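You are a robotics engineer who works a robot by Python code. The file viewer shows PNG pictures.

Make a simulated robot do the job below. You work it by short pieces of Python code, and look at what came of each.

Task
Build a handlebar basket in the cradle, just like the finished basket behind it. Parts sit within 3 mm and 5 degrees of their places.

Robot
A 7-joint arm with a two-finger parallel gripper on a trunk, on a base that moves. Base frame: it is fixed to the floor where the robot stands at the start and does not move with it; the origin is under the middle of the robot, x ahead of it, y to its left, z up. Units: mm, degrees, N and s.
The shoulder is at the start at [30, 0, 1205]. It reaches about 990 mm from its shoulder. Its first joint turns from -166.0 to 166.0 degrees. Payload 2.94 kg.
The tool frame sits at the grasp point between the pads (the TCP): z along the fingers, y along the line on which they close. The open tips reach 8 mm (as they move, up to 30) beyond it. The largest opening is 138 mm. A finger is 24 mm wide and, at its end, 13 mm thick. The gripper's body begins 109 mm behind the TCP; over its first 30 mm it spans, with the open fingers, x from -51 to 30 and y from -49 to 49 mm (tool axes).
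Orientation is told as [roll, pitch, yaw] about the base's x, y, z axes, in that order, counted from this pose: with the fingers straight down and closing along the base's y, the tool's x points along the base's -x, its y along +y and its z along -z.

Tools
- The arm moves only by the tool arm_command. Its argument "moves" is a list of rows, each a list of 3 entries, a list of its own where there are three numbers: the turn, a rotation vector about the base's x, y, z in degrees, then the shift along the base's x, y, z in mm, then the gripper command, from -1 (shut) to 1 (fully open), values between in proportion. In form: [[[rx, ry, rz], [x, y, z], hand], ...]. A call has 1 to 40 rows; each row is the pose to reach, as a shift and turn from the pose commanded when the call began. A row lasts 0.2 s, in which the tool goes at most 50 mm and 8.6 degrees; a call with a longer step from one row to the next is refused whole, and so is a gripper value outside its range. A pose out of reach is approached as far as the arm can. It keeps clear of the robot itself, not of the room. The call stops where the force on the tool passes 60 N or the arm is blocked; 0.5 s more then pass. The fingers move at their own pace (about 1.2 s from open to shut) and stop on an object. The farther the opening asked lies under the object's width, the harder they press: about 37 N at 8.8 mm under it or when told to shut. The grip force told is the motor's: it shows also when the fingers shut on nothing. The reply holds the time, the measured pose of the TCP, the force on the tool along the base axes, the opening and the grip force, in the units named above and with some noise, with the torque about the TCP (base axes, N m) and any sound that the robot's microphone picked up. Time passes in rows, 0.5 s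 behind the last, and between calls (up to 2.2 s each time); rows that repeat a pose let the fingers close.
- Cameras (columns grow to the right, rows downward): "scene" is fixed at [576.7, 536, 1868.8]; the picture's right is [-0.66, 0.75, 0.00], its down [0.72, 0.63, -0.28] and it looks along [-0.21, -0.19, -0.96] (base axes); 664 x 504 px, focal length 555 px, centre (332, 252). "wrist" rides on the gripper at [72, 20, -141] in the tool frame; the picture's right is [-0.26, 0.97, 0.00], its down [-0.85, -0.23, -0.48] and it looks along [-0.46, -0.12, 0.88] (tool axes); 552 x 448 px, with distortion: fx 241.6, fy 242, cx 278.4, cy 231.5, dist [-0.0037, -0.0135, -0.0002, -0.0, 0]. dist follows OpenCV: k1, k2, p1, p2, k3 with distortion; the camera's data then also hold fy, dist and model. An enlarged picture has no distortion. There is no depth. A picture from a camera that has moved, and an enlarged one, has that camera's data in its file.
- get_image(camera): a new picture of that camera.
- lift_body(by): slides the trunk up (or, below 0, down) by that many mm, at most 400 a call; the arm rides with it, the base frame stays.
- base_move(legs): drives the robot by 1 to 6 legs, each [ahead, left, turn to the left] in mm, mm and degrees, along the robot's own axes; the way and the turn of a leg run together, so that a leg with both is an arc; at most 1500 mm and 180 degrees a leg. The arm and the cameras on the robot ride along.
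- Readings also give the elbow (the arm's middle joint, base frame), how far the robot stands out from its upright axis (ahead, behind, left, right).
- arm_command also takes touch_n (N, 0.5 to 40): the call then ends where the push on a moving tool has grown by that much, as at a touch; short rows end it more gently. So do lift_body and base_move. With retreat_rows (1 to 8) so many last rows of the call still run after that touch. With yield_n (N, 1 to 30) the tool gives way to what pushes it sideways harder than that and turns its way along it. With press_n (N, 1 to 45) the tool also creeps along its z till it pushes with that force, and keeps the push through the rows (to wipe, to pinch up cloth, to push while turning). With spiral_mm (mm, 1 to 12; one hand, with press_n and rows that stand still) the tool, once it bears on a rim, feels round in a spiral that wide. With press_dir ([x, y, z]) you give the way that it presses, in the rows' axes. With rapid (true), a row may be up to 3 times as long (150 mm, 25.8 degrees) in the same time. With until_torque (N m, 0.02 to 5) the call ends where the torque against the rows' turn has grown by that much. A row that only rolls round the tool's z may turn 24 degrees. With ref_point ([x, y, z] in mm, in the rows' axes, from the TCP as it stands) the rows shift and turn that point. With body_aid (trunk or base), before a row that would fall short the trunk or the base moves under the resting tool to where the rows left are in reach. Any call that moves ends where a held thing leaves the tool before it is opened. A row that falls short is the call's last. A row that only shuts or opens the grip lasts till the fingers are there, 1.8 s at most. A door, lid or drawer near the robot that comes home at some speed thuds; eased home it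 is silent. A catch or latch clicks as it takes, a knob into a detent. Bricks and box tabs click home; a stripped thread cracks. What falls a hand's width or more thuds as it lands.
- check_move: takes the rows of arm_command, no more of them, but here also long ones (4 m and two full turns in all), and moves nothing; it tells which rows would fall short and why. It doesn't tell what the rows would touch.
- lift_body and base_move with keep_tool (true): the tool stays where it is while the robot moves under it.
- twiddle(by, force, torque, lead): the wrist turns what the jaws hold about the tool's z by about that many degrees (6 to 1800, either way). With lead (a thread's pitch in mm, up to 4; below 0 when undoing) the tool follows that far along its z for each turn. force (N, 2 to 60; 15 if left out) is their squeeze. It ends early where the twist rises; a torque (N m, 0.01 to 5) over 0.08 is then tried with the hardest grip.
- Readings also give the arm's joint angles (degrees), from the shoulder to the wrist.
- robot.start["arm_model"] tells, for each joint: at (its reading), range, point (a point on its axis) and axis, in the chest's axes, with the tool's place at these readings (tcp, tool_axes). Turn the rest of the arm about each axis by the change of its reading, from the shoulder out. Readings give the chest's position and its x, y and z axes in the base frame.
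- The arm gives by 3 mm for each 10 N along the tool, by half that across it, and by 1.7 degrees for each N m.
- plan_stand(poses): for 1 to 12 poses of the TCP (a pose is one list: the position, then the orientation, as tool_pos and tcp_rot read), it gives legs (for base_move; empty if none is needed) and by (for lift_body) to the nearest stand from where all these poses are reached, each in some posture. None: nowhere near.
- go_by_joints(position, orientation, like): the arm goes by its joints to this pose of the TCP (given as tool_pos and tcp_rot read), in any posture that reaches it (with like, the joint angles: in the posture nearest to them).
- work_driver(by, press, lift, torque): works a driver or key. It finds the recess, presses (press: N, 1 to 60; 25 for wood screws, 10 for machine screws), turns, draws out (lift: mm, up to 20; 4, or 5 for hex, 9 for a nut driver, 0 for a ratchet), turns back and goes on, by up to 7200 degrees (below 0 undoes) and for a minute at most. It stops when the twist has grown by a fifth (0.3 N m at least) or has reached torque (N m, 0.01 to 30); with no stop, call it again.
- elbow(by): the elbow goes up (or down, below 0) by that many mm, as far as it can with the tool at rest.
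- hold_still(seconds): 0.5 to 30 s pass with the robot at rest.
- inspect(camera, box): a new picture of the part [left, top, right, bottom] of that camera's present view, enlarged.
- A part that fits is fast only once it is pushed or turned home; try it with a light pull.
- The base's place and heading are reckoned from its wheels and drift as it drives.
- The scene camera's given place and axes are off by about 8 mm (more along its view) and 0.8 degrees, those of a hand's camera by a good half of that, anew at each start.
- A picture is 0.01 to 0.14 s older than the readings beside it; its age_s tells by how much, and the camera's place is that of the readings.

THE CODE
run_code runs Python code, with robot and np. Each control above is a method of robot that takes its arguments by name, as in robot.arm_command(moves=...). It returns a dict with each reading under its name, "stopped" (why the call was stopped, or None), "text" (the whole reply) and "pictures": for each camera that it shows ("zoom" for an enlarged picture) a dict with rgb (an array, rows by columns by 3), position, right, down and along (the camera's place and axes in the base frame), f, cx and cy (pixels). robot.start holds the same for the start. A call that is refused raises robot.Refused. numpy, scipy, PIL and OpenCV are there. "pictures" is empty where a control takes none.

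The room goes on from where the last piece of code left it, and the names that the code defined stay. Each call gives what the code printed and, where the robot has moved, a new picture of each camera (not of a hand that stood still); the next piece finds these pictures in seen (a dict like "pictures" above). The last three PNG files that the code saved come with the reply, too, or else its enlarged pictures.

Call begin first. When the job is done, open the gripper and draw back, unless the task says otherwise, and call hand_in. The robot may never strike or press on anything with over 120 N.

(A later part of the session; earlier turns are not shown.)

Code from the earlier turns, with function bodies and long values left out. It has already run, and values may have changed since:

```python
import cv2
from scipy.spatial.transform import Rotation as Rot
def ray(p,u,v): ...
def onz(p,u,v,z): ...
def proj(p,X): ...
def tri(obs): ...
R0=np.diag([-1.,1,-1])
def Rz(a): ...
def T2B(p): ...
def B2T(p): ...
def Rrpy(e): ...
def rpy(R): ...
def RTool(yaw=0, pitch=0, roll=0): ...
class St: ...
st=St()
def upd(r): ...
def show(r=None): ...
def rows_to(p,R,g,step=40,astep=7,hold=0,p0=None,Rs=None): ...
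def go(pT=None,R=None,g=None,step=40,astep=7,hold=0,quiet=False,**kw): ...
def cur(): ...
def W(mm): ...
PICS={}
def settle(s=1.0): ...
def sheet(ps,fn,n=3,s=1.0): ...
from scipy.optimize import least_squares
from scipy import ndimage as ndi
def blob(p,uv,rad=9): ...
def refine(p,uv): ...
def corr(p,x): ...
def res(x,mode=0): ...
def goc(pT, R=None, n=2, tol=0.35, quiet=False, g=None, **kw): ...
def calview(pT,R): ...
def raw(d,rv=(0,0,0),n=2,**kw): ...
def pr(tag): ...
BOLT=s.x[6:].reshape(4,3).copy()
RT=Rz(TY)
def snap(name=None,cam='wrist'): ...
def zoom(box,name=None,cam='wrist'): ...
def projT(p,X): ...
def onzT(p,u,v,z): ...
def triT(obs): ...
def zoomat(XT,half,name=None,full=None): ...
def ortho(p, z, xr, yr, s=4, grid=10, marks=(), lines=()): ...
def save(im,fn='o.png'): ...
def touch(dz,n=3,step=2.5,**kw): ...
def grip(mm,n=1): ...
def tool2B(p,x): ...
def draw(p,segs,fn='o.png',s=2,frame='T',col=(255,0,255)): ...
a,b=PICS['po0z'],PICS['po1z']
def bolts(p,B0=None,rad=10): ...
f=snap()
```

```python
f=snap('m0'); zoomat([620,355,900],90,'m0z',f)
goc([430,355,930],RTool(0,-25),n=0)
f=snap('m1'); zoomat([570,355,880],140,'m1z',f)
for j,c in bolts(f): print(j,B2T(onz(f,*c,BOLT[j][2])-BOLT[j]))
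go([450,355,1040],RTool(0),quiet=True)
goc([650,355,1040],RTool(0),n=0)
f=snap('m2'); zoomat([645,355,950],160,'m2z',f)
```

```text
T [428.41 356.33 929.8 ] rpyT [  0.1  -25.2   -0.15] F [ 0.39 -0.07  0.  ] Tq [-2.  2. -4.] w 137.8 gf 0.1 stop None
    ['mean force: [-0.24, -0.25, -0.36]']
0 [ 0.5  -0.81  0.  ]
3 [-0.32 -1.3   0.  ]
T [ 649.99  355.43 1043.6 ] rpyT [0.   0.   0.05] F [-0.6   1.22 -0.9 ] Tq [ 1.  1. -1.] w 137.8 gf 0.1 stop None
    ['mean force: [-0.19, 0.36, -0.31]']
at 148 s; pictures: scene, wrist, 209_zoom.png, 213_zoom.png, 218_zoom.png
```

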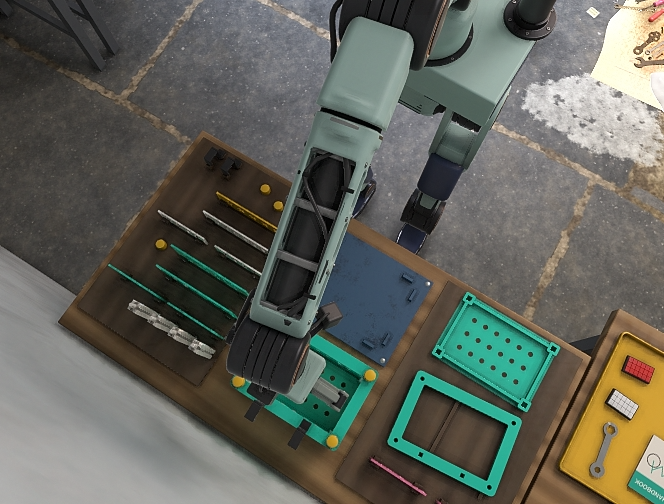

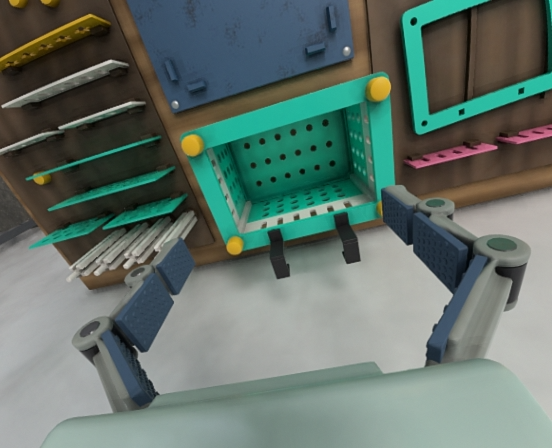

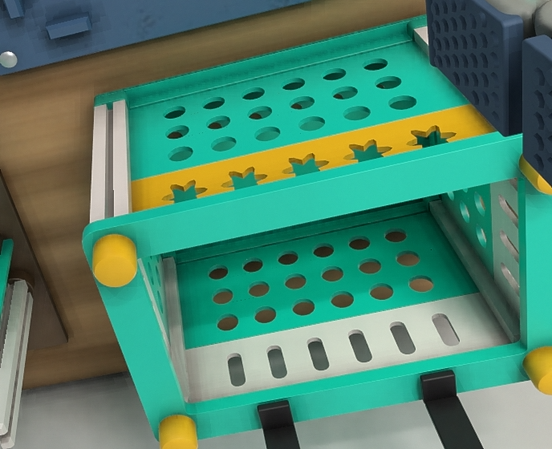

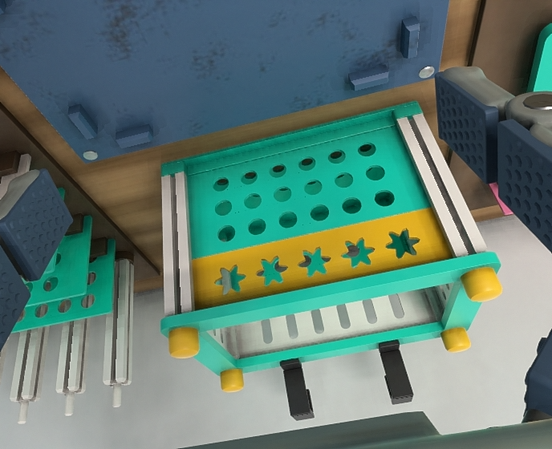

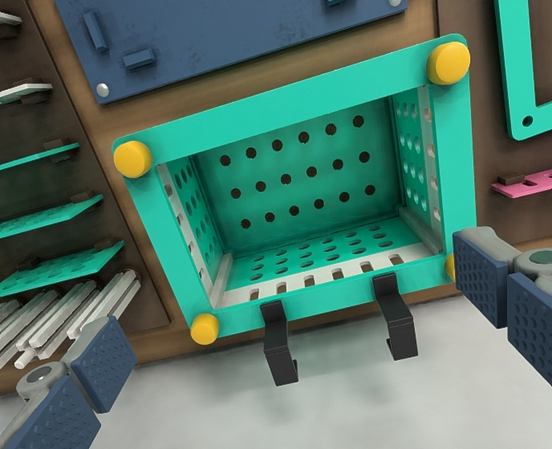

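```python
a,b,c=PICS['m0z'],PICS['m1z'],PICS['m2z']
print('cap FR top',triT([(a,113,268),(b,184,350),(c,129,160)]))
print('cap FL top',triT([(b,487,293),(c,453,62)]))
print('cap BR top',triT([(b,232,387),(c,204,333)]))
print('hook R tip',triT([(b,290,415),(c,276,386)]),triT([(b,312,411),(c,298,381)]))
def orthoX(p,x,yr,zr,s=4,grid=10):
    zs=np.arange(zr[1],zr[0],-1/s);ys=np.arange(yr[1],yr[0],-1/s)
    Z,Y=np.meshgrid(zs,ys,indexing='ij')
    return _og(p,np.stack([np.full(Z.size,x),Y.ravel(),Z.ravel()],1),Z.shape,zr,yr,s,grid)
def orthoY(p,y,xr,zr,s=4,grid=10):
    zs=np.arange(zr[1],zr[0],-1/s);ys=np.arange(xr[1],xr[0],-1/s)
    Z,Y=np.meshgrid(zs,ys,indexing='ij')
    return _og(p,np.stack([Y.ravel(),np.full(Z.size,y),Z.ravel()],1),Z.shape,zr,xr,s,grid)
def _og(p,P,sh,xr,yr,s,grid):
    uv=projT(p,P).astype(np.float32)
    im=np.ascontiguousarray(cv2.remap(p['rgb'],uv[:,0].reshape(sh),uv[:,1].reshape(sh),cv2.INTER_CUBIC))
    f=lambda x,y:(int(round((yr[1]-y)*s)),int(round((xr[1]-x)*s)))
    ov=im.copy()
    for x in np.arange(np.ceil(xr[0]/grid)*grid,xr[1],grid): cv2.line(ov,f(x,yr[0]),f(x,yr[1]),(255,0,255),1)
    for y in np.arange(np.ceil(yr[0]/grid)*grid,yr[1],grid): cv2.line(ov,f(xr[0],y),f(xr[1],y),(255,0,255),1)
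    im=cv2.addWeighted(im,.75,ov,.25,0);k=int(np.ceil(36/(grid*s)))*grid
    for x in np.arange(np.ceil(xr[0]/k)*k,xr[1],k): cv2.putText(im,'%d'%x,(1,f(x,0)[1]+4),0,.38,(255,60,60),1,cv2.LINE_AA)
    for y in np.arange(np.ceil(yr[0]/k)*k,yr[1],k): cv2.putText(im,'%d'%y,(f(0,y)[0]-11,10),0,.38,(255,60,60),1,cv2.LINE_AA)
    return im
cx=triT([(a,113,268),(b,184,350),(c,129,160)])[0][0]
save(orthoX(b,cx-2,(235,475),(790,970),4.5),'o1.png')
save(ortho(c,938,(560,790),(235,475),4),'o2.png')
```

```text
cap FR top (array([588.36, 282.29, 941.58]), [1.1, 0.4, 0.8])
cap FL top (array([586.01, 464.08, 942.3 ]), [0.1, 0.1])
cap BR top (array([708.31, 284.66, 942.68]), [0.7, 0.7])
hook R tip (array([750.28, 324.53, 963.69]), [2.1, 2.1]) (array([749.86, 341.97, 963.73]), [0.4, 0.4])
at 148 s; pictures: o1.png, o2.png
```

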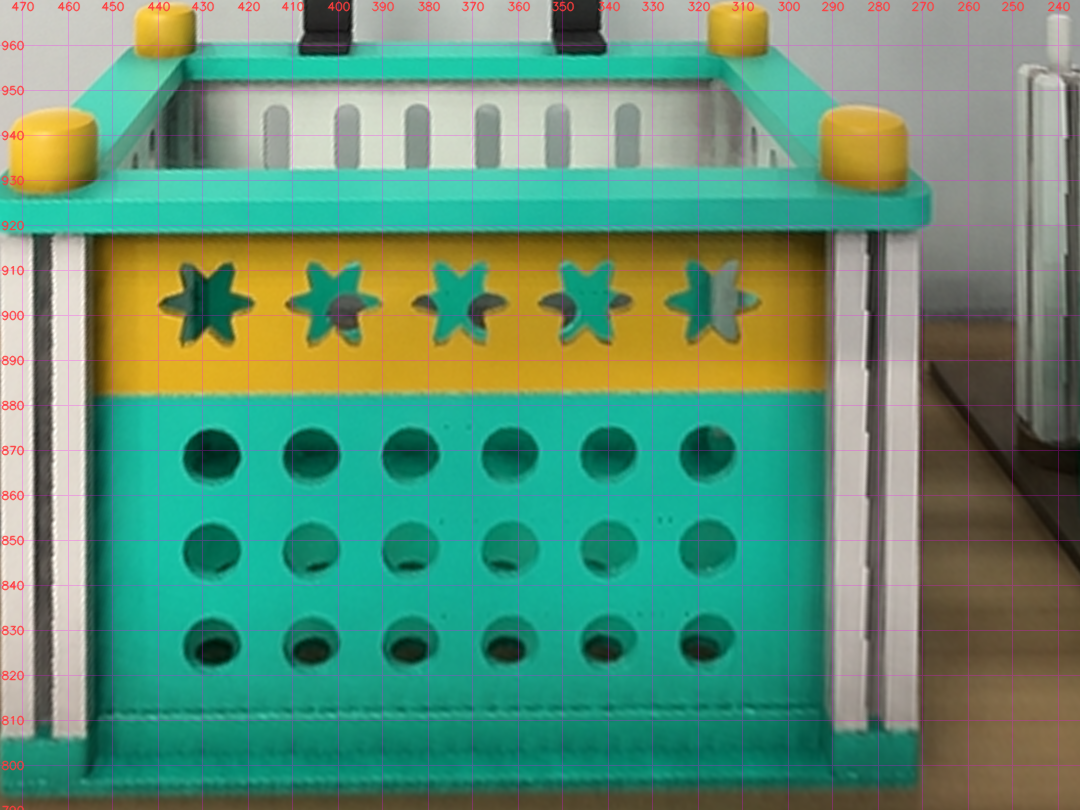

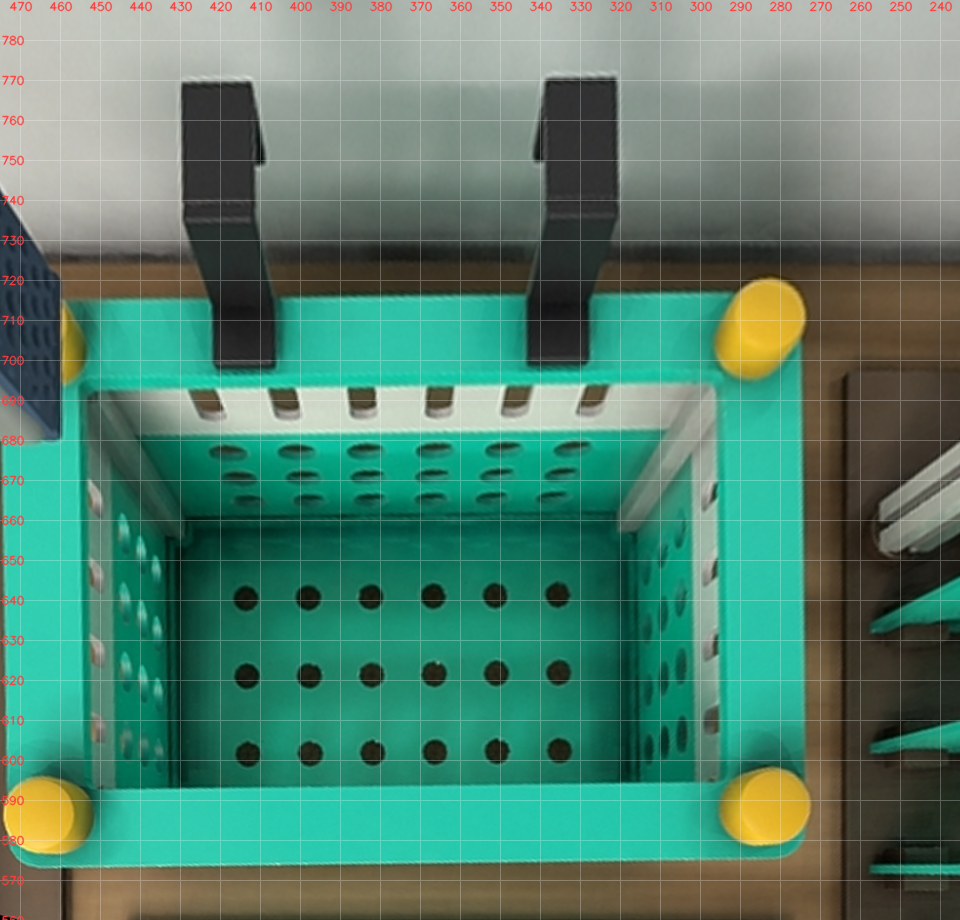

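```python
def sq_center(p,z,c,half=9,s=10,dark=True,thr=None):
    # centre of a dark hole near c on the plane z
    im=ortho(p,z,(c[0]-half,c[0]+half),(c[1]-half,c[1]+half),s,grid=0).astype(float)
    g=im[...,1]; top=np.percentile(g,80)
    m=g<(thr or 0.86)*top
    l,n=ndi.label(m)
    if n==0: return None
    d=ndi.distance_transform_edt(l==0,return_indices=True)[1]
    k=l[tuple(d[:,l.shape[0]//2,l.shape[1]//2])]
    yy,xx=np.nonzero(ndi.binary_fill_holes(l==k))
    x0,x1=np.percentile(yy,[1,99]);y0,y1=np.percentile(xx,[1,99])
    return np.array([c[0]+half-(x0+x1)/2/s,c[1]+half-(y0+y1)/2/s,(x1-x0)/s,(y1-y0)/s])
go([520,500,1040],quiet=True)
go([413,642,1000],RTool(90),quiet=True)
goc([413,642,900],RTool(90),n=1)
f=snap('fl3'); z=zoomat([413,630,815],175,'fl3z',f)
for c in [(352,552),(353,733),(472,552),(474,732)]: print(sq_center(z,818.3,c))
save(ortho(z,818.3,(330,495),(530,760),4),'o1.png')
```

```text
T [412.34 643.23 899.9 ] rpyT [ 0.    0.1  89.85] F [ 0.33  0.15 -0.2 ] Tq [ 1. -1. -1.] w 137.8 gf 0.1 stop None
    ['mean force: [-0.24, 0.27, 0.33]']
[350.45 552.65   9.9    9.9 ]
[351.65 732.85  10.1   10.3 ]
[470.1  551.75   9.8    9.9 ]
[471.85 731.7    9.9   10.4 ]
at 155 s; pictures: scene, wrist, o1.png
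```

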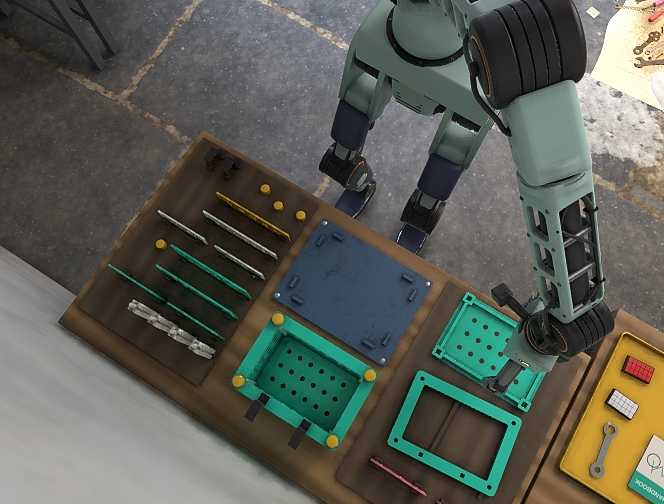

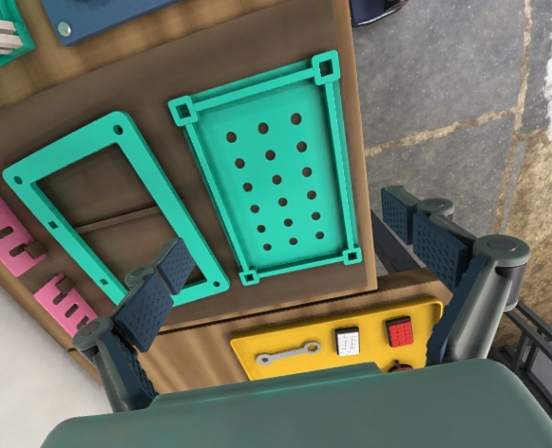

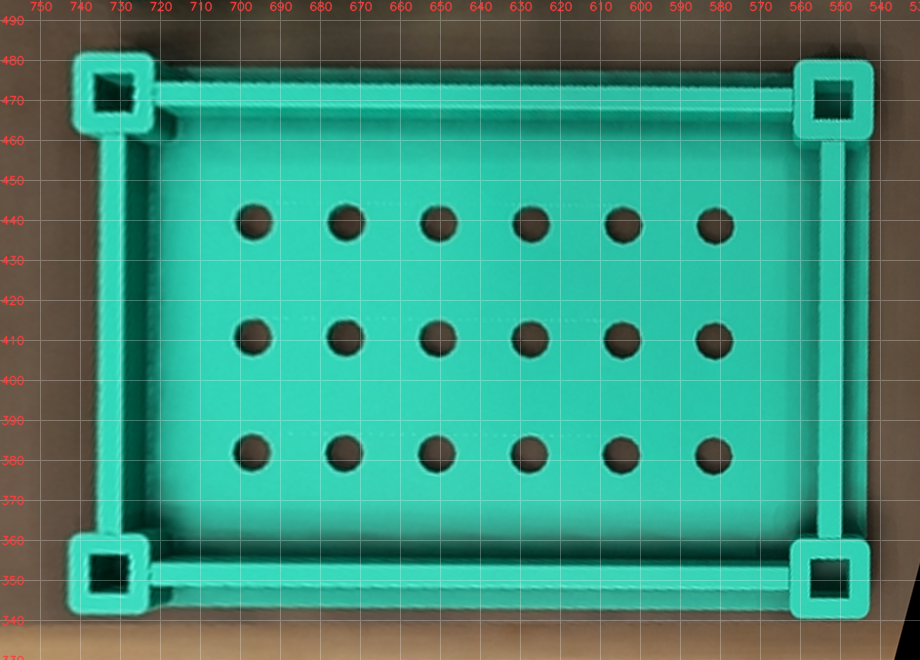

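```python
goc([411,642.2,845],RTool(89.5),n=1)
go([411,642.2,824.5],step=4,touch_n=5,hold=1)
grip(132);show()
grip(0,2);show()
f=snap('flg')
```

```text
T [411.86 642.8  844.9 ] rpyT [ 0.    0.2  89.35] F [-0.43 -0.13 -0.2 ] Tq [ 2. -2. -2.] w 137.8 gf 0.1 stop None
    ['mean force: [-0.22, 0.01, 0.38]']
T [408.68 643.16 826.5 ] rpyT [ 0.    0.2  89.35] F [ 0.3  -0.05  0.3 ] Tq [-2. -4.  0.] w 137.8 gf 0.1 stop None
    ["joints allow a turn about the tool's z of: [250.0, -170.0]"]
T [408.66 643.06 826.5 ] rpyT [ 0.    0.1  89.35] F [-0.54  0.4   0.2 ] Tq [-1. -1. -3.] w 132.1 gf 0.2 stop None
    ['mean force: [0.07, 0.22, 0.21]', "joints allow a turn about the tool's z of: [250.0, -170.0]"]
T [408.68 643.16 826.9 ] rpyT [ 0.    0.2  89.35] F [-0.03 -0.2   3.6 ] Tq [33. 38.  6.] w 126.0 gf 35.9 stop None
    ['mean force: [-0.06, -0.07, 1.89]', "joints allow a turn about the tool's z of: [250.0, -170.0]"]
at 160 s; pictures: scene, wrist
```

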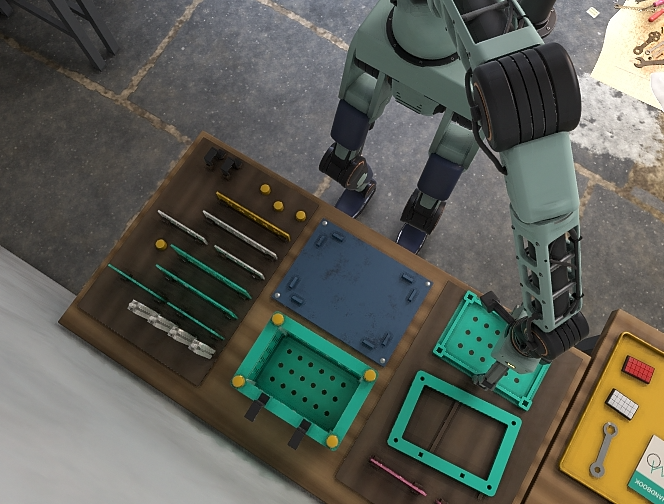

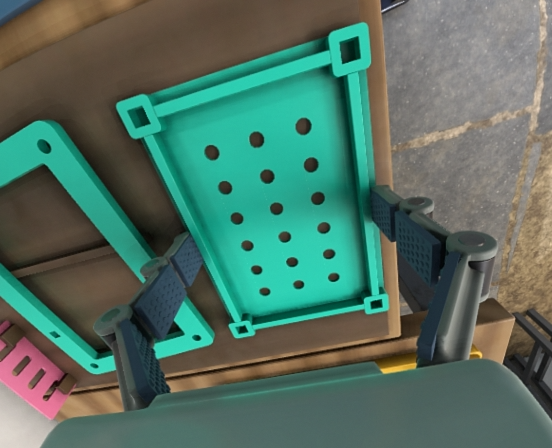

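```python
go(cur()+[0,0,15],step=5,hold=2)
settle(.5);show()
f=snap('flg2')
z=zoom([100,10,420,350],'flg2z')
for c in [(349,552),(350,733),(469,552),(470,732)]: print(sq_center(z,833,c))
```

```text
T [408.43 641.17 841.8 ] rpyT [ 0.1   0.2  89.35] F [ 0.28  0.46 -1.6 ] Tq [ 1.  3. -2.] w 126.0 gf 35.8 stop None
    ['mean force: [-0.23, -0.06, -0.76]', "joints allow a turn about the tool's z of: [250.0, -170.0]"]
T [408.55 641.25 841.9 ] rpyT [ 0.1   0.2  89.35] F [-0.06  0.21 -0.4 ] Tq [-2.  0.  1.] w 126.0 gf 36.0 stop None
    ['mean force: [-0.02, -0.14, -1.04]']
[347.2  551.25  10.     9.9 ]
[348.75 733.05  10.1   10.3 ]
[468.05 550.05   9.9    9.9 ]
[470.15 731.85   9.9   10.3 ]
at 162 s; pictures: scene, wrist, 241_zoom.png
```

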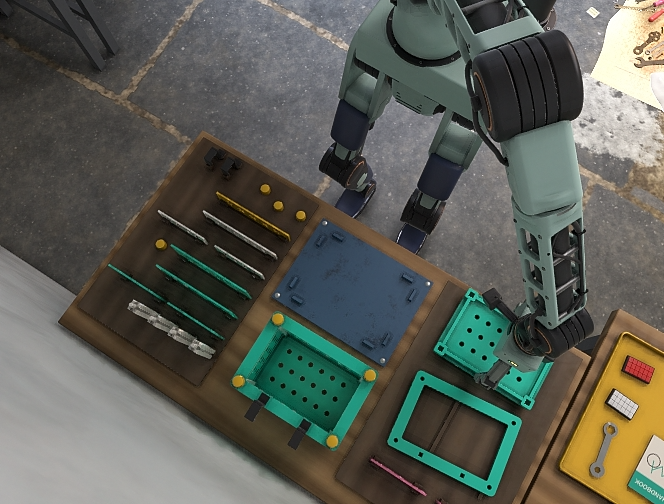

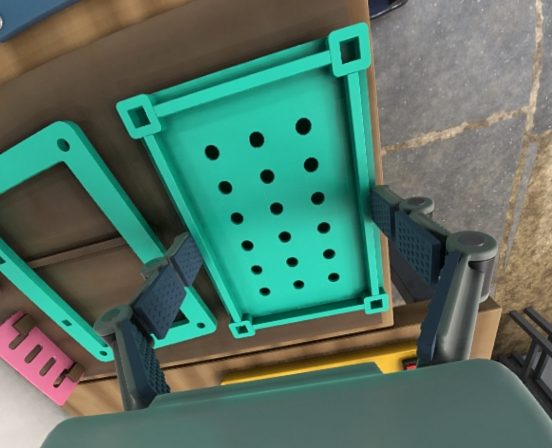

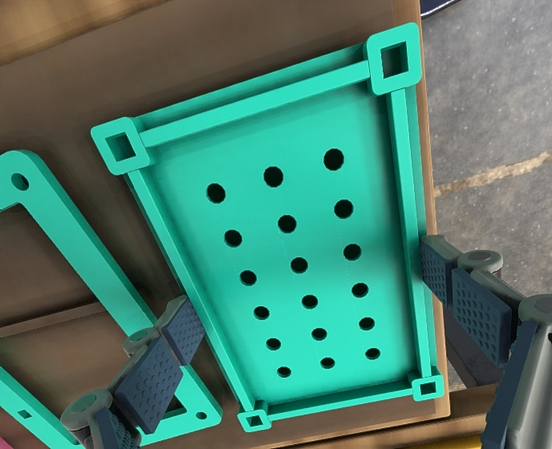

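```python
go([410,640,880],step=15,quiet=True)
go([452.5,353,880],RTool(89.9),step=25,quiet=True)
goc([452.5,353,850],n=1)
f=snap('flh')
bb=bolts(f)
for j,c in bb: print(j,onzT(f,*c,BOLT[j][2]),B2T(onz(f,*c,BOLT[j][2])-BOLT[j]))
z=zoomat([452,330,830],200,'flhz',f)
t=B2T(st.p)
for c in [(-60,-90),(-60,90),(60,-90),(60,90)]: print(sq_center(z,t[2]-7.2,t[:2]+c))
```

```text
T [453.22 352.49 851.  ] rpyT [ 0.   -0.2  90.05] F [-0.59  0.1   1.3 ] Tq [-2. -3.  1.] w 0.1 gf 23.7 stop None
    ['mean force: [-0.21, 0.08, 0.27]']
1 [363.78 472.97 808.45] [-1.03 -1.12  0.  ]
[393.77 262.64  16.5   17.5 ]
[396.27 442.54  11.7   17.7 ]
[513.22 265.49  17.6   11.8 ]
[515.37 442.49  13.7   17.6 ]
at 168 s; pictures: scene, wrist, 250_zoom.png
```

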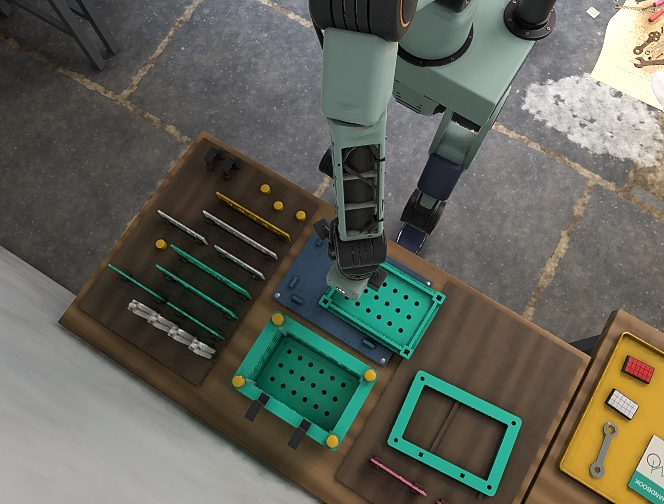

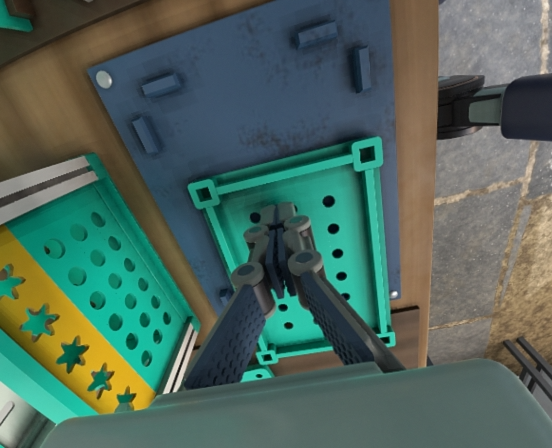

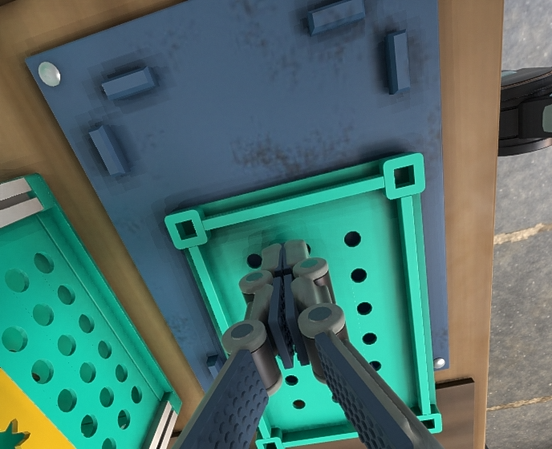

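```python
_go=go
class Halt(Exception): pass
def go(pT=None,R=None,g=None,step=40,astep=7,hold=0,quiet=False,**kw):
    r=_go(pT,R,g,step,astep,hold,True,**kw)
    snd=[l for l in r['text'].split('\n') if 'sound' in l.lower() or 'click' in l.lower() or 'thud' in l.lower() or 'heard' in l.lower()]
    if not quiet: show(r)
    elif snd: print(snd)
    if r['stopped'] and not any(k in kw for k in('touch_n','press_n','yield_n','until_torque')):
        if quiet: show(r)
        raise Halt(r['stopped'])
    return r
def show(r=None):
    r=r or st.r
    print('T',np.round(B2T(r['tool_pos']),1),'rpy',np.round(rpy(RT.T@Rrpy(r['tcp_rot'])),1),'F',np.round(B2T(r['ft_force']),1),'Tq',np.round(B2T(r['wrist_torque'])*100),'w',r['width'],'gf',r['gripper_force'],('STOP '+r['stopped'][:160]) if r['stopped'] else '')
    ex=[l for l in r['text'].split('\n') if l!=r['stopped'] and not any(l.startswith(k) for k in ['t:','tool_pos','tcp_rot','ft_force','wrist_torque','width','gripper_force','joint angles','elbow','trunk travel','robot x','stands out','chest ','at ','joints allow','mean force'])]
    if ex: print('   ',ex)
go([452,353,910],step=20)
grip(138)
goc([440,440,910],n=0)
f=snap('fd0');z=zoomat([440,430,820],185,'fd0z',f)
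save(ortho(z,824,(350,530),(310,570),4),'o1.png')
zs=zoom([300,230,460,380],cam='scene');save(zs['rgb'],'o2.png')
```

```text
T [449.4 352.9 912. ] rpy [ 0.  -0.2 90. ] F [ 0.5 -0.3 -0.6] Tq [ 2.  3. -3.] w 0.1 gf 24.2 
T [438.4 437.7 909.9] rpy [ 0.  -0.2 90. ] F [ 0.2 -0.6  0. ] Tq [0. 1. 0.] w 138.0 gf 0.1
at 172 s; pictures: scene, wrist, o1.png, o2.png
```

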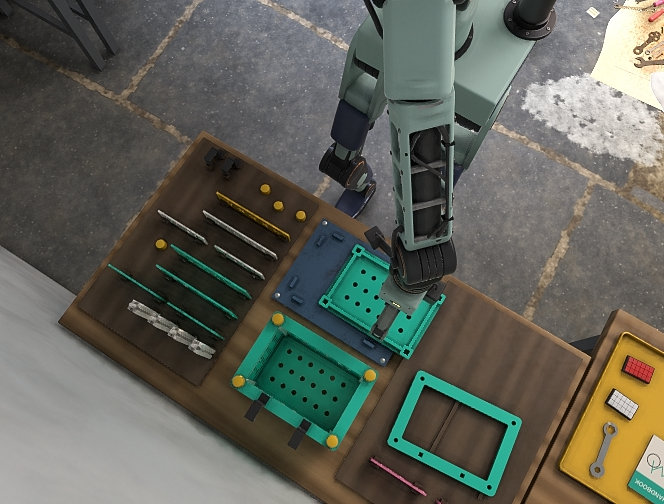

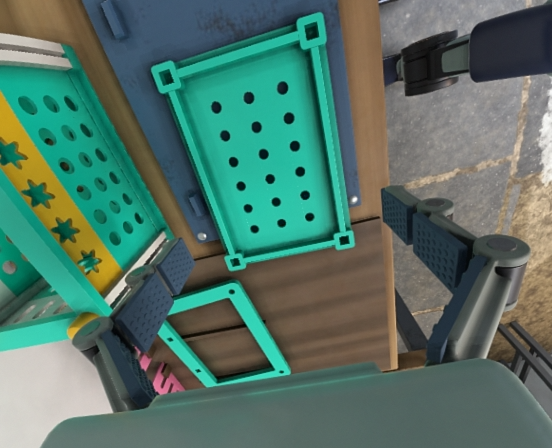

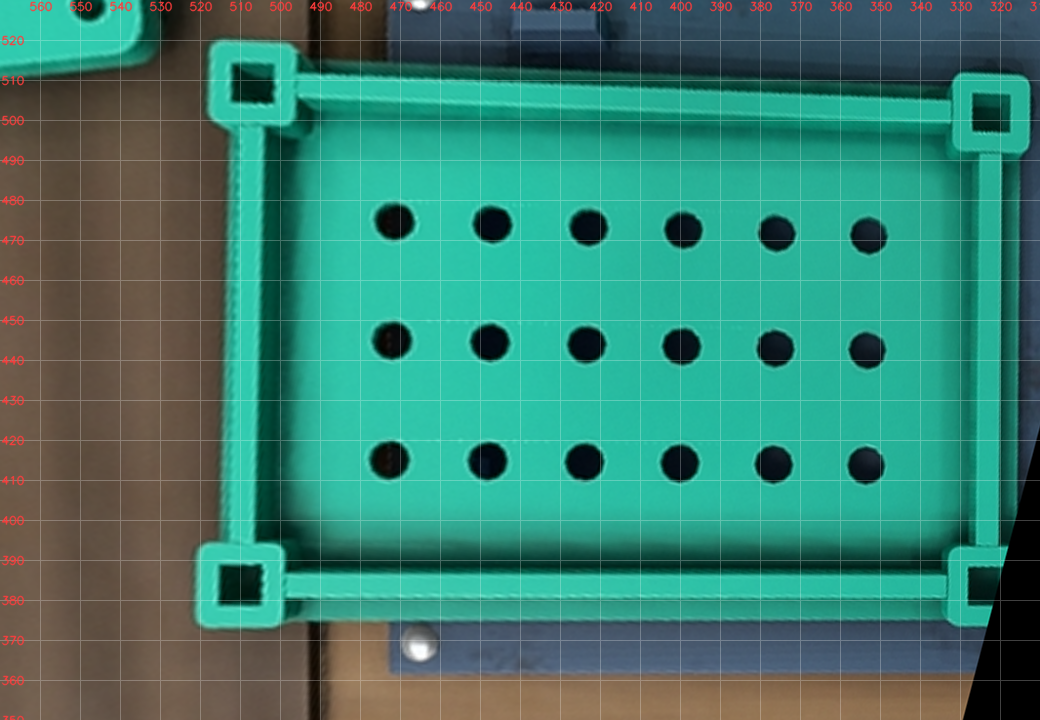

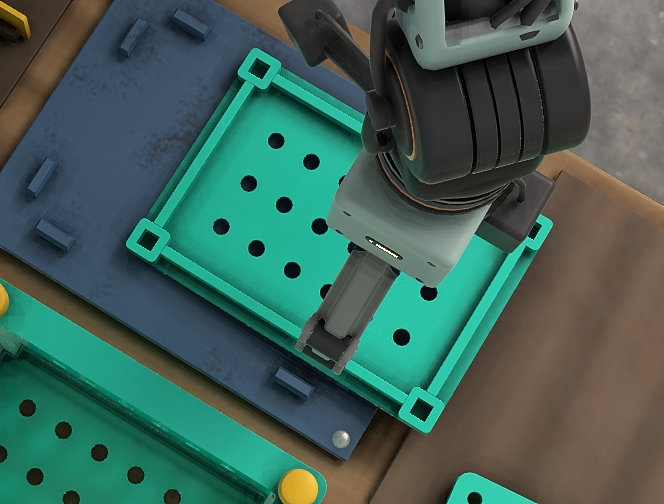

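```python
def fitpose(obs,x0):
    # obs: (pic, model point, (u,v)); pose in T: xyz + rotvec(deg)
    def f(x):
        R=Rot.from_rotvec(np.radians(x[3:])).as_matrix()
        return np.concatenate([projT(p,x[:3]+R@np.array(m,float))[0]-np.array(uv) for p,m,uv in obs])
    s=least_squares(f,np.array(x0,float));return s.x,np.sqrt((s.fun**2).mean())
p=PICS['fd0']
obs=[]
for m,c in [((-60,-90,0),(384,323)),((-60,90,0),(384,510)),((60,-90,0),(502,322)),((60,90,0),(509,507))]:
    q=sq_center(p,824,c);print(q)
    obs.append((p,m,projT(p,[q[0],q[1],824])[0]))
x,e=fitpose(obs,[445,415,826,0,0,0]);print(x,e)
def toolpt(p,u,v,x=13):
    o,d=ray(p,u,v);o=p['tR'].T@(o-p['tp']);d=p['tR'].T@d
    return o+d*(x-o[0])/d[0]
print('open',toolpt(p,500,244),toolpt(p,435,203),toolpt(p,384,187,11),toolpt(p,92,329),toolpt(p,139,271))
p=PICS['flg2']
print('grip',toolpt(p,473,241),toolpt(p,417,204),toolpt(p,372,188,11),toolpt(p,108,317),toolpt(p,153,265))
grip(126,2);settle(.5);p=snap('w126')
```

```text
[383.7 323.2  10.   10. ]
[384.  509.8  11.   11.8]
[501.95 322.2   10.1    9.8 ]
[509.35 506.8   10.9   11.6 ]
[444.6  411.96 827.64   4.18   1.06  -0.71] 0.016806502053619745
open [ 13.   84.1 -69.5] [ 13.    83.24 -29.72] [11.   72.94  9.68] [ 13.   -82.   -70.58] [ 13.   -81.65 -29.76]
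grip [ 13.    79.25 -63.84] [ 13.    77.17 -24.93] [11.   67.04 14.99] [ 13.   -80.15 -64.1 ] [ 13.   -76.42 -24.97]
at 174 s; pictures: scene, wrist
```

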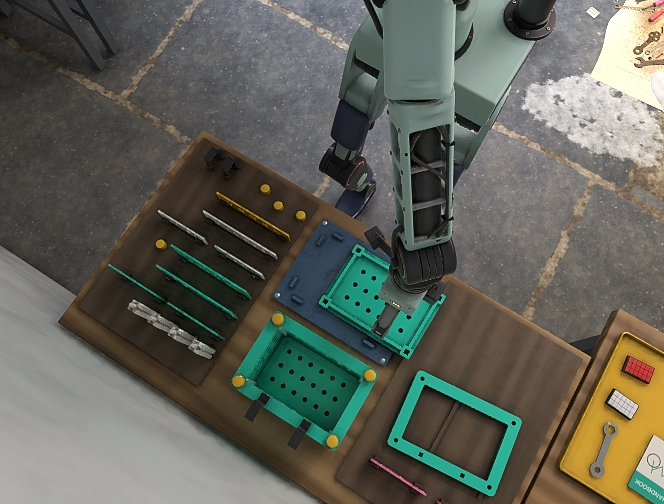

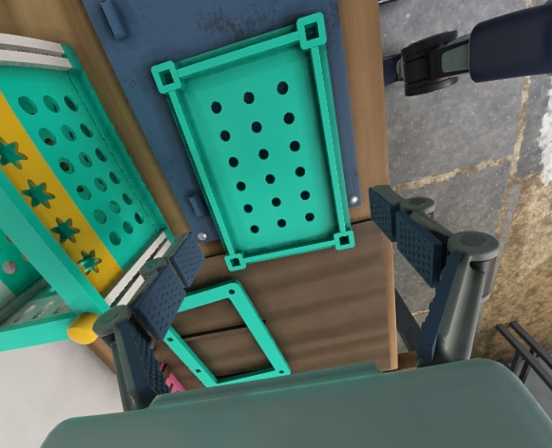

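```python
Rf=Rot.from_rotvec(np.radians(x[3:])).as_matrix()
nf=Rf[:,2]; cf=x[:3].copy()
Rg=RT@Rf@Rz(90)@R0
grip(138)
goc(cf+nf*25,Rg,n=1)
goc(cf+nf*4.5,Rg,n=1,step=5)
print('target',cf+nf*4.5)
grip(0,1);show()
f=snap('flg3')
z=zoom([340,160,440,240]);
```

```text
T [447.  411.2 853.6] rpy [ 0.9 -4.4 89.2] F [-0.1  1.2  0.1] Tq [3. 1. 3.] w 138.0 gf 0.1 
T [444.9 410.9 831.1] rpy [ 0.9 -4.4 89.2] F [-0.4 -1.3  0.2] Tq [ 0.  2. -3.] w 138.0 gf 0.0 
target [444.68 411.63 832.13]
T [444.8 410.8 832.9] rpy [ 1.  -4.2 89.4] F [-1.  -0.4  8.9] Tq [ 4. 44.  8.] w 126.0 gf 36.3
at 181 s; pictures: scene, wrist, 275_zoom.png
```

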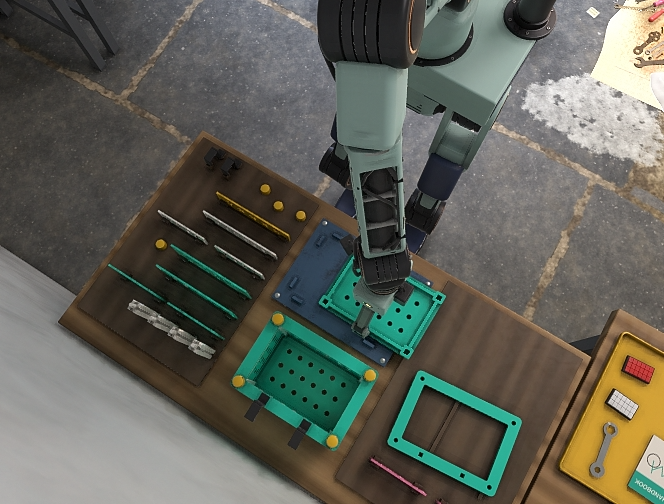

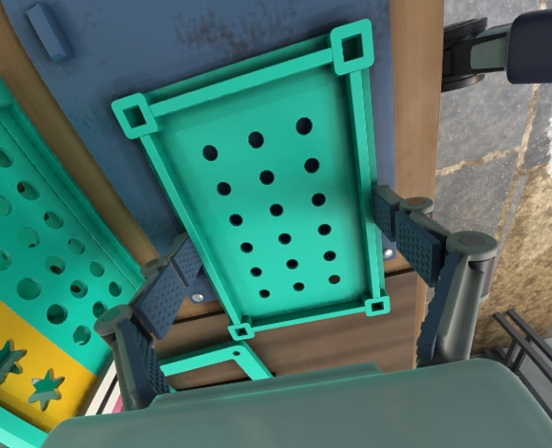

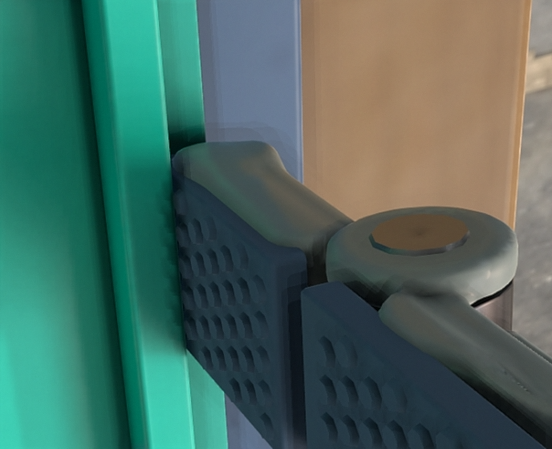

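```python
go([445,408,845],RTool(90),step=5,astep=2)
go([452.5,353.3,843],step=12,hold=1)
st.cp=st.p.copy()
go([452.5,353.3,822],step=3,touch_n=6)
f=snap('flp')
obs=[];t=B2T(st.p)
for m in [(-60,-90,0),(-60,90,0),(60,-90,0),(60,90,0)]:
    q=sq_center(f,t[2]-5,t[:2]+m[:2]);obs.append((f,m,projT(f,[q[0],q[1],t[2]-5])[0]))
print(fitpose(obs,[452,353,822,0,0,0]))
```

```text
T [445.2 408.7 846.1] rpy [-0.3 -0.1 90. ] F [ 0.   0.7 -1. ] Tq [ 1. -2. -1.] w 126.0 gf 36.0 
T [452.8 354.  843.6] rpy [-0.2 -0.2 90. ] F [ 0.1 -1.1 -0.7] Tq [5. 1. 3.] w 126.0 gf 35.7 
T [453.4 351.7 825.5] rpy [-0.1 -0.3 90.2] F [ 0.6 -0.2  0.9] Tq [23. 21.  0.] w 126.0 gf 35.9 STOP stopped in row 8: the force on the tool changed by as much as was asked; the commanded pose now lies on the row's line, as far along as the tool got
(array([452.69, 352.05, 820.52,   0.33,   0.03,   0.16]), np.float64(0.054055998069508705))
at 186 s; pictures: scene, wrist
```

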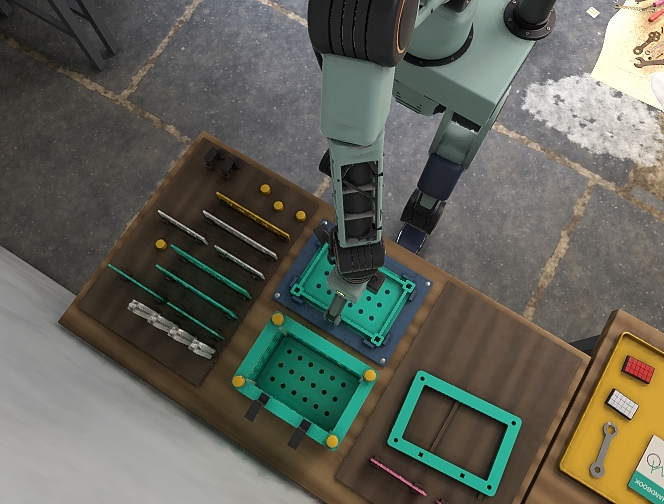

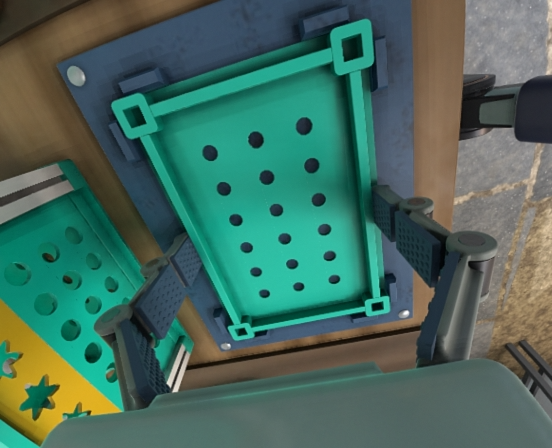

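```python
grip(138)
go([452,353,900],step=20)
FM=[(-60,-90,0),(-60,90,0),(60,-90,0),(60,90,0)]
def floorfit(f,c=(452.7,352.5),z=821):
    obs=[]
    for m in FM:
        q=sq_center(f,z,np.array(c)+m[:2])
        if q is not None and abs(q[2]-10)<1.2 and abs(q[3]-10)<1.2: obs.append((f,m,projT(f,[q[0],q[1],z])[0]));print('  ',q)
    return fitpose(obs,[*c,z,0,0,0])
settle(.5);f=snap('fs0');z=zoomat([452,335,821],175,'fs0z',f);print(floorfit(z))
goc([452,345,930],RTool(0),n=0)
f=snap('fs1');z=zoomat([445,352,821],160,'fs1z',f);print(floorfit(z))
save(ortho(z,812,(350,555),(220,490),4),'o1.png')
```

```text
T [453.7 353.5 899. ] rpy [-0.2 -0.3 90.1] F [ 0.8 -1.1  0.8] Tq [ 2. -1.  1.] w 138.0 gf 0.0 
   [392.75 261.85   9.9    9.9 ]
   [392.25 441.85  10.1   10.3 ]
   [512.55 262.05   9.9    9.9 ]
   [512.5 442.2  10.   10.2]
(array([452.49, 351.91, 820.89,   0.19,  -0.1 ,   0.1 ]), np.float64(0.050970987822398325))
T [451.6 345.6 930. ] rpy [0.1 0.5 0.1] F [-1.  -0.3 -0.6] Tq [-3.  2. -1.] w 138.0 gf 0.1 
   [391.75 262.3    9.9   10.  ]
   [391.8 442.3   9.8  10. ]
   [511.9  262.05  10.    10.1 ]
   [511.95 442.5    9.9   10.2 ]
(array([451.75, 352.3 , 821.21,  -0.  ,  -0.2 ,  -0.01]), np.float64(0.07461935460730071))
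at 192 s; pictures: scene, wrist, o1.png
```

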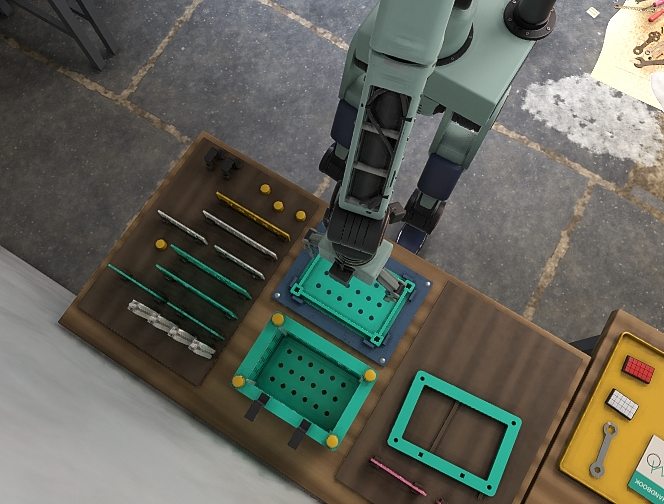

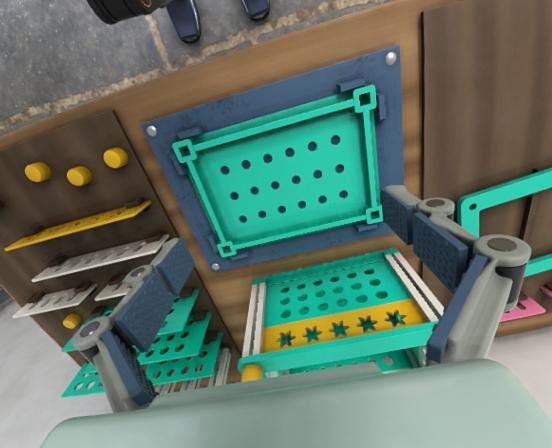

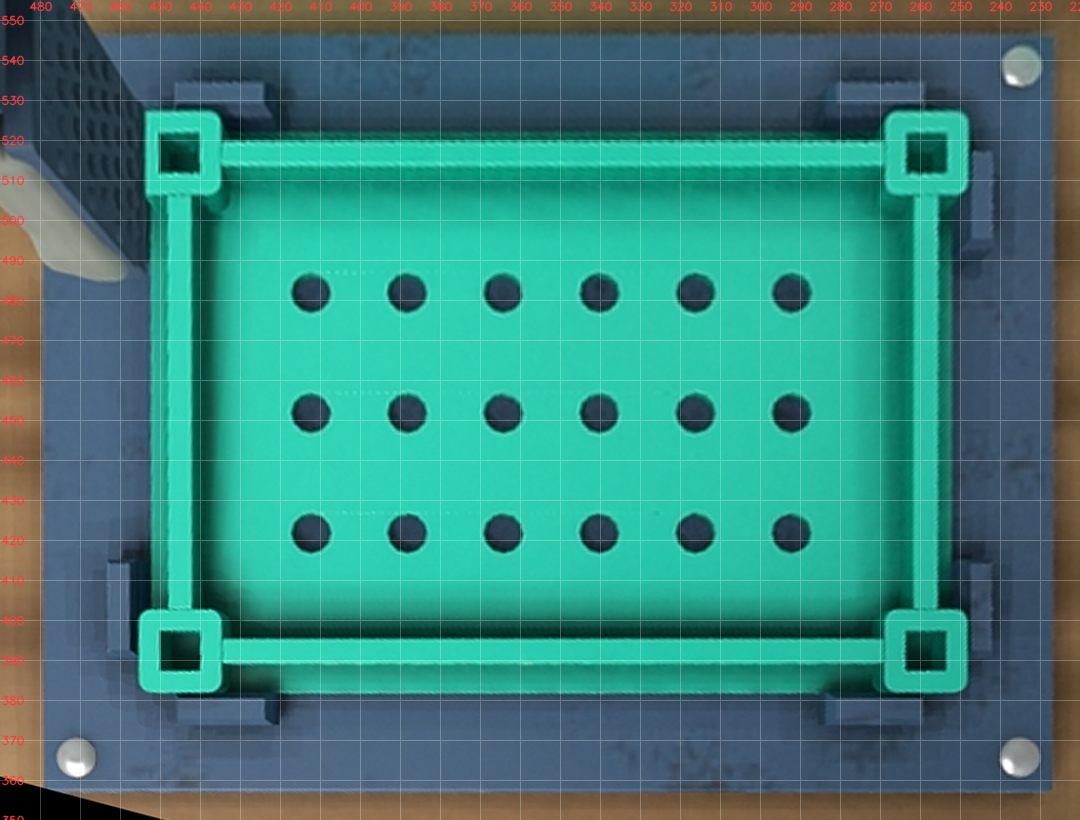

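```python
FC=np.array([452.1,352.1,821.0])
go([500,250,1030],RTool(-45))
go([640,150,1030],RTool(-90))
goc([690,130,1000],n=0)
print(st.r['joint angles'])
f=snap('p2');z=zoomat([694,160,900],80,'p2z',f)
z=zoomat([694,185,935],46,'p2c',f)
save(ortho(PICS['p2z'],934,(670,720),(40,210),7),'o1.png')
save(PICS['p2z']['rgb'],'o2.png');save(PICS['p2c']['rgb'],'o3.png')
```

```text
T [ 501.5  251.7 1031.5] rpy [  0.1   0.3 -45.1] F [-0.7 -0.2 -0.2] Tq [-0. -2. -1.] w 138.0 gf 0.1 
T [ 641.4  151.3 1029.1] rpy [  0.1   0.2 -90. ] F [0.3 0.5 0. ] Tq [-2.  0. -2.] w 138.0 gf 0.0 
T [690.  130.3 998.6] rpy [  0.2   0.2 -89.9] F [ 0.3  0.2 -0.2] Tq [ 1.  1. -3.] w 138.0 gf 0.1 
[0.4, 58.5, -20.9, 54.7, 19.2, 69.5, 70.8]
at 197 s; pictures: scene, wrist, o1.png, o2.png, o3.png
```

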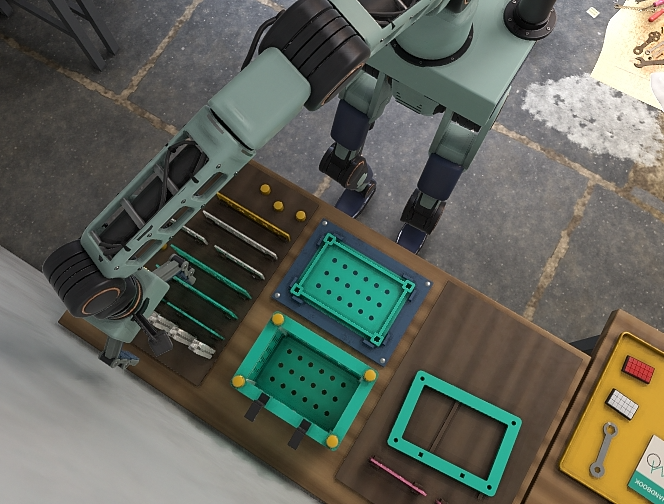

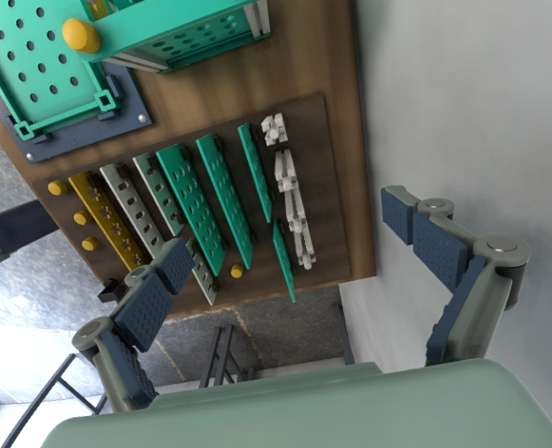

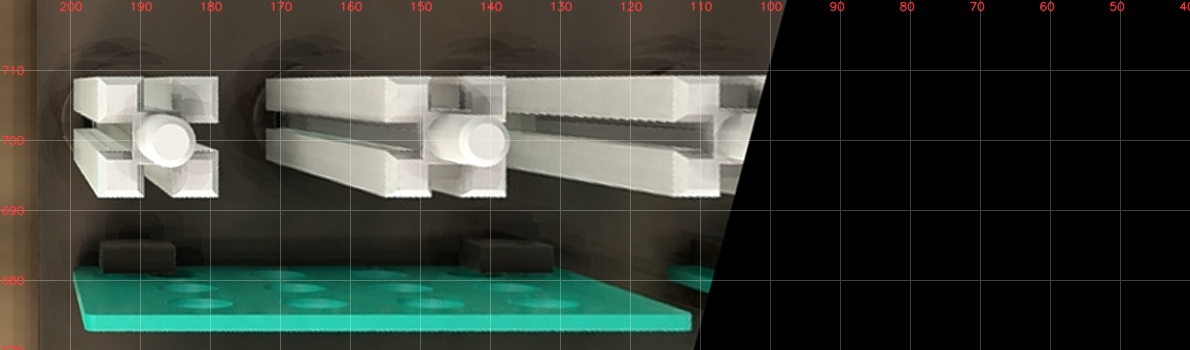

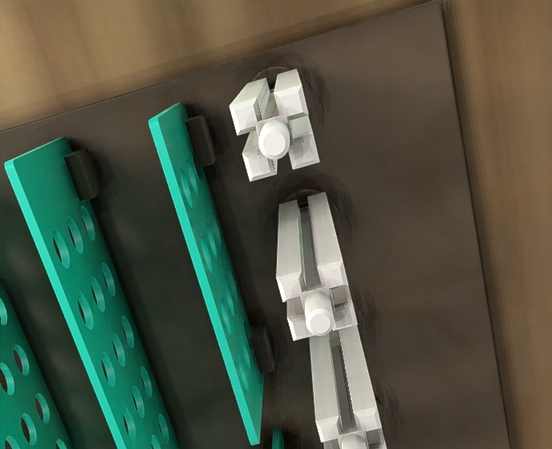

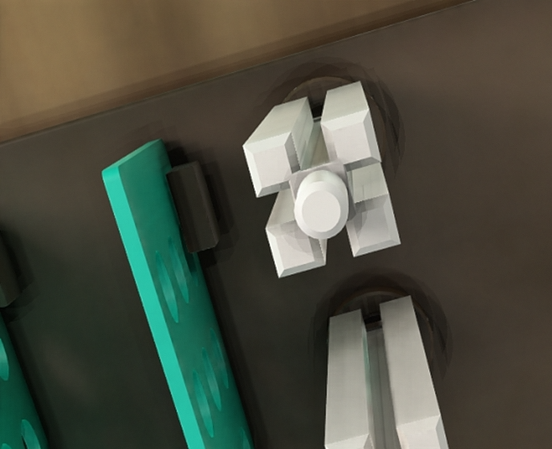

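```python
goc([690,50,1000],n=0)
print(st.r['joint angles'])
f=snap('p3');z=zoomat([698,125,930],130,'p3z',f)
save(z['rgb'],'o1.png')
save(ortho(z,926,(675,720),(35,210),7),'o2.png')
save(ortho(z,942,(675,720),(35,210),7),'o3.png')
```

```text
T [ 691.6   49.8 1002.4] rpy [  0.1   0.2 -89.9] F [-0.3 -0.9 -0.1] Tq [-2.  2.  2.] w 138.0 gf 0.0 
[8.9, 63.3, -20.6, 44.3, 19.2, 74.7, 65.7]
at 199 s; pictures: scene, wrist, o1.png, o2.png, o3.png
```

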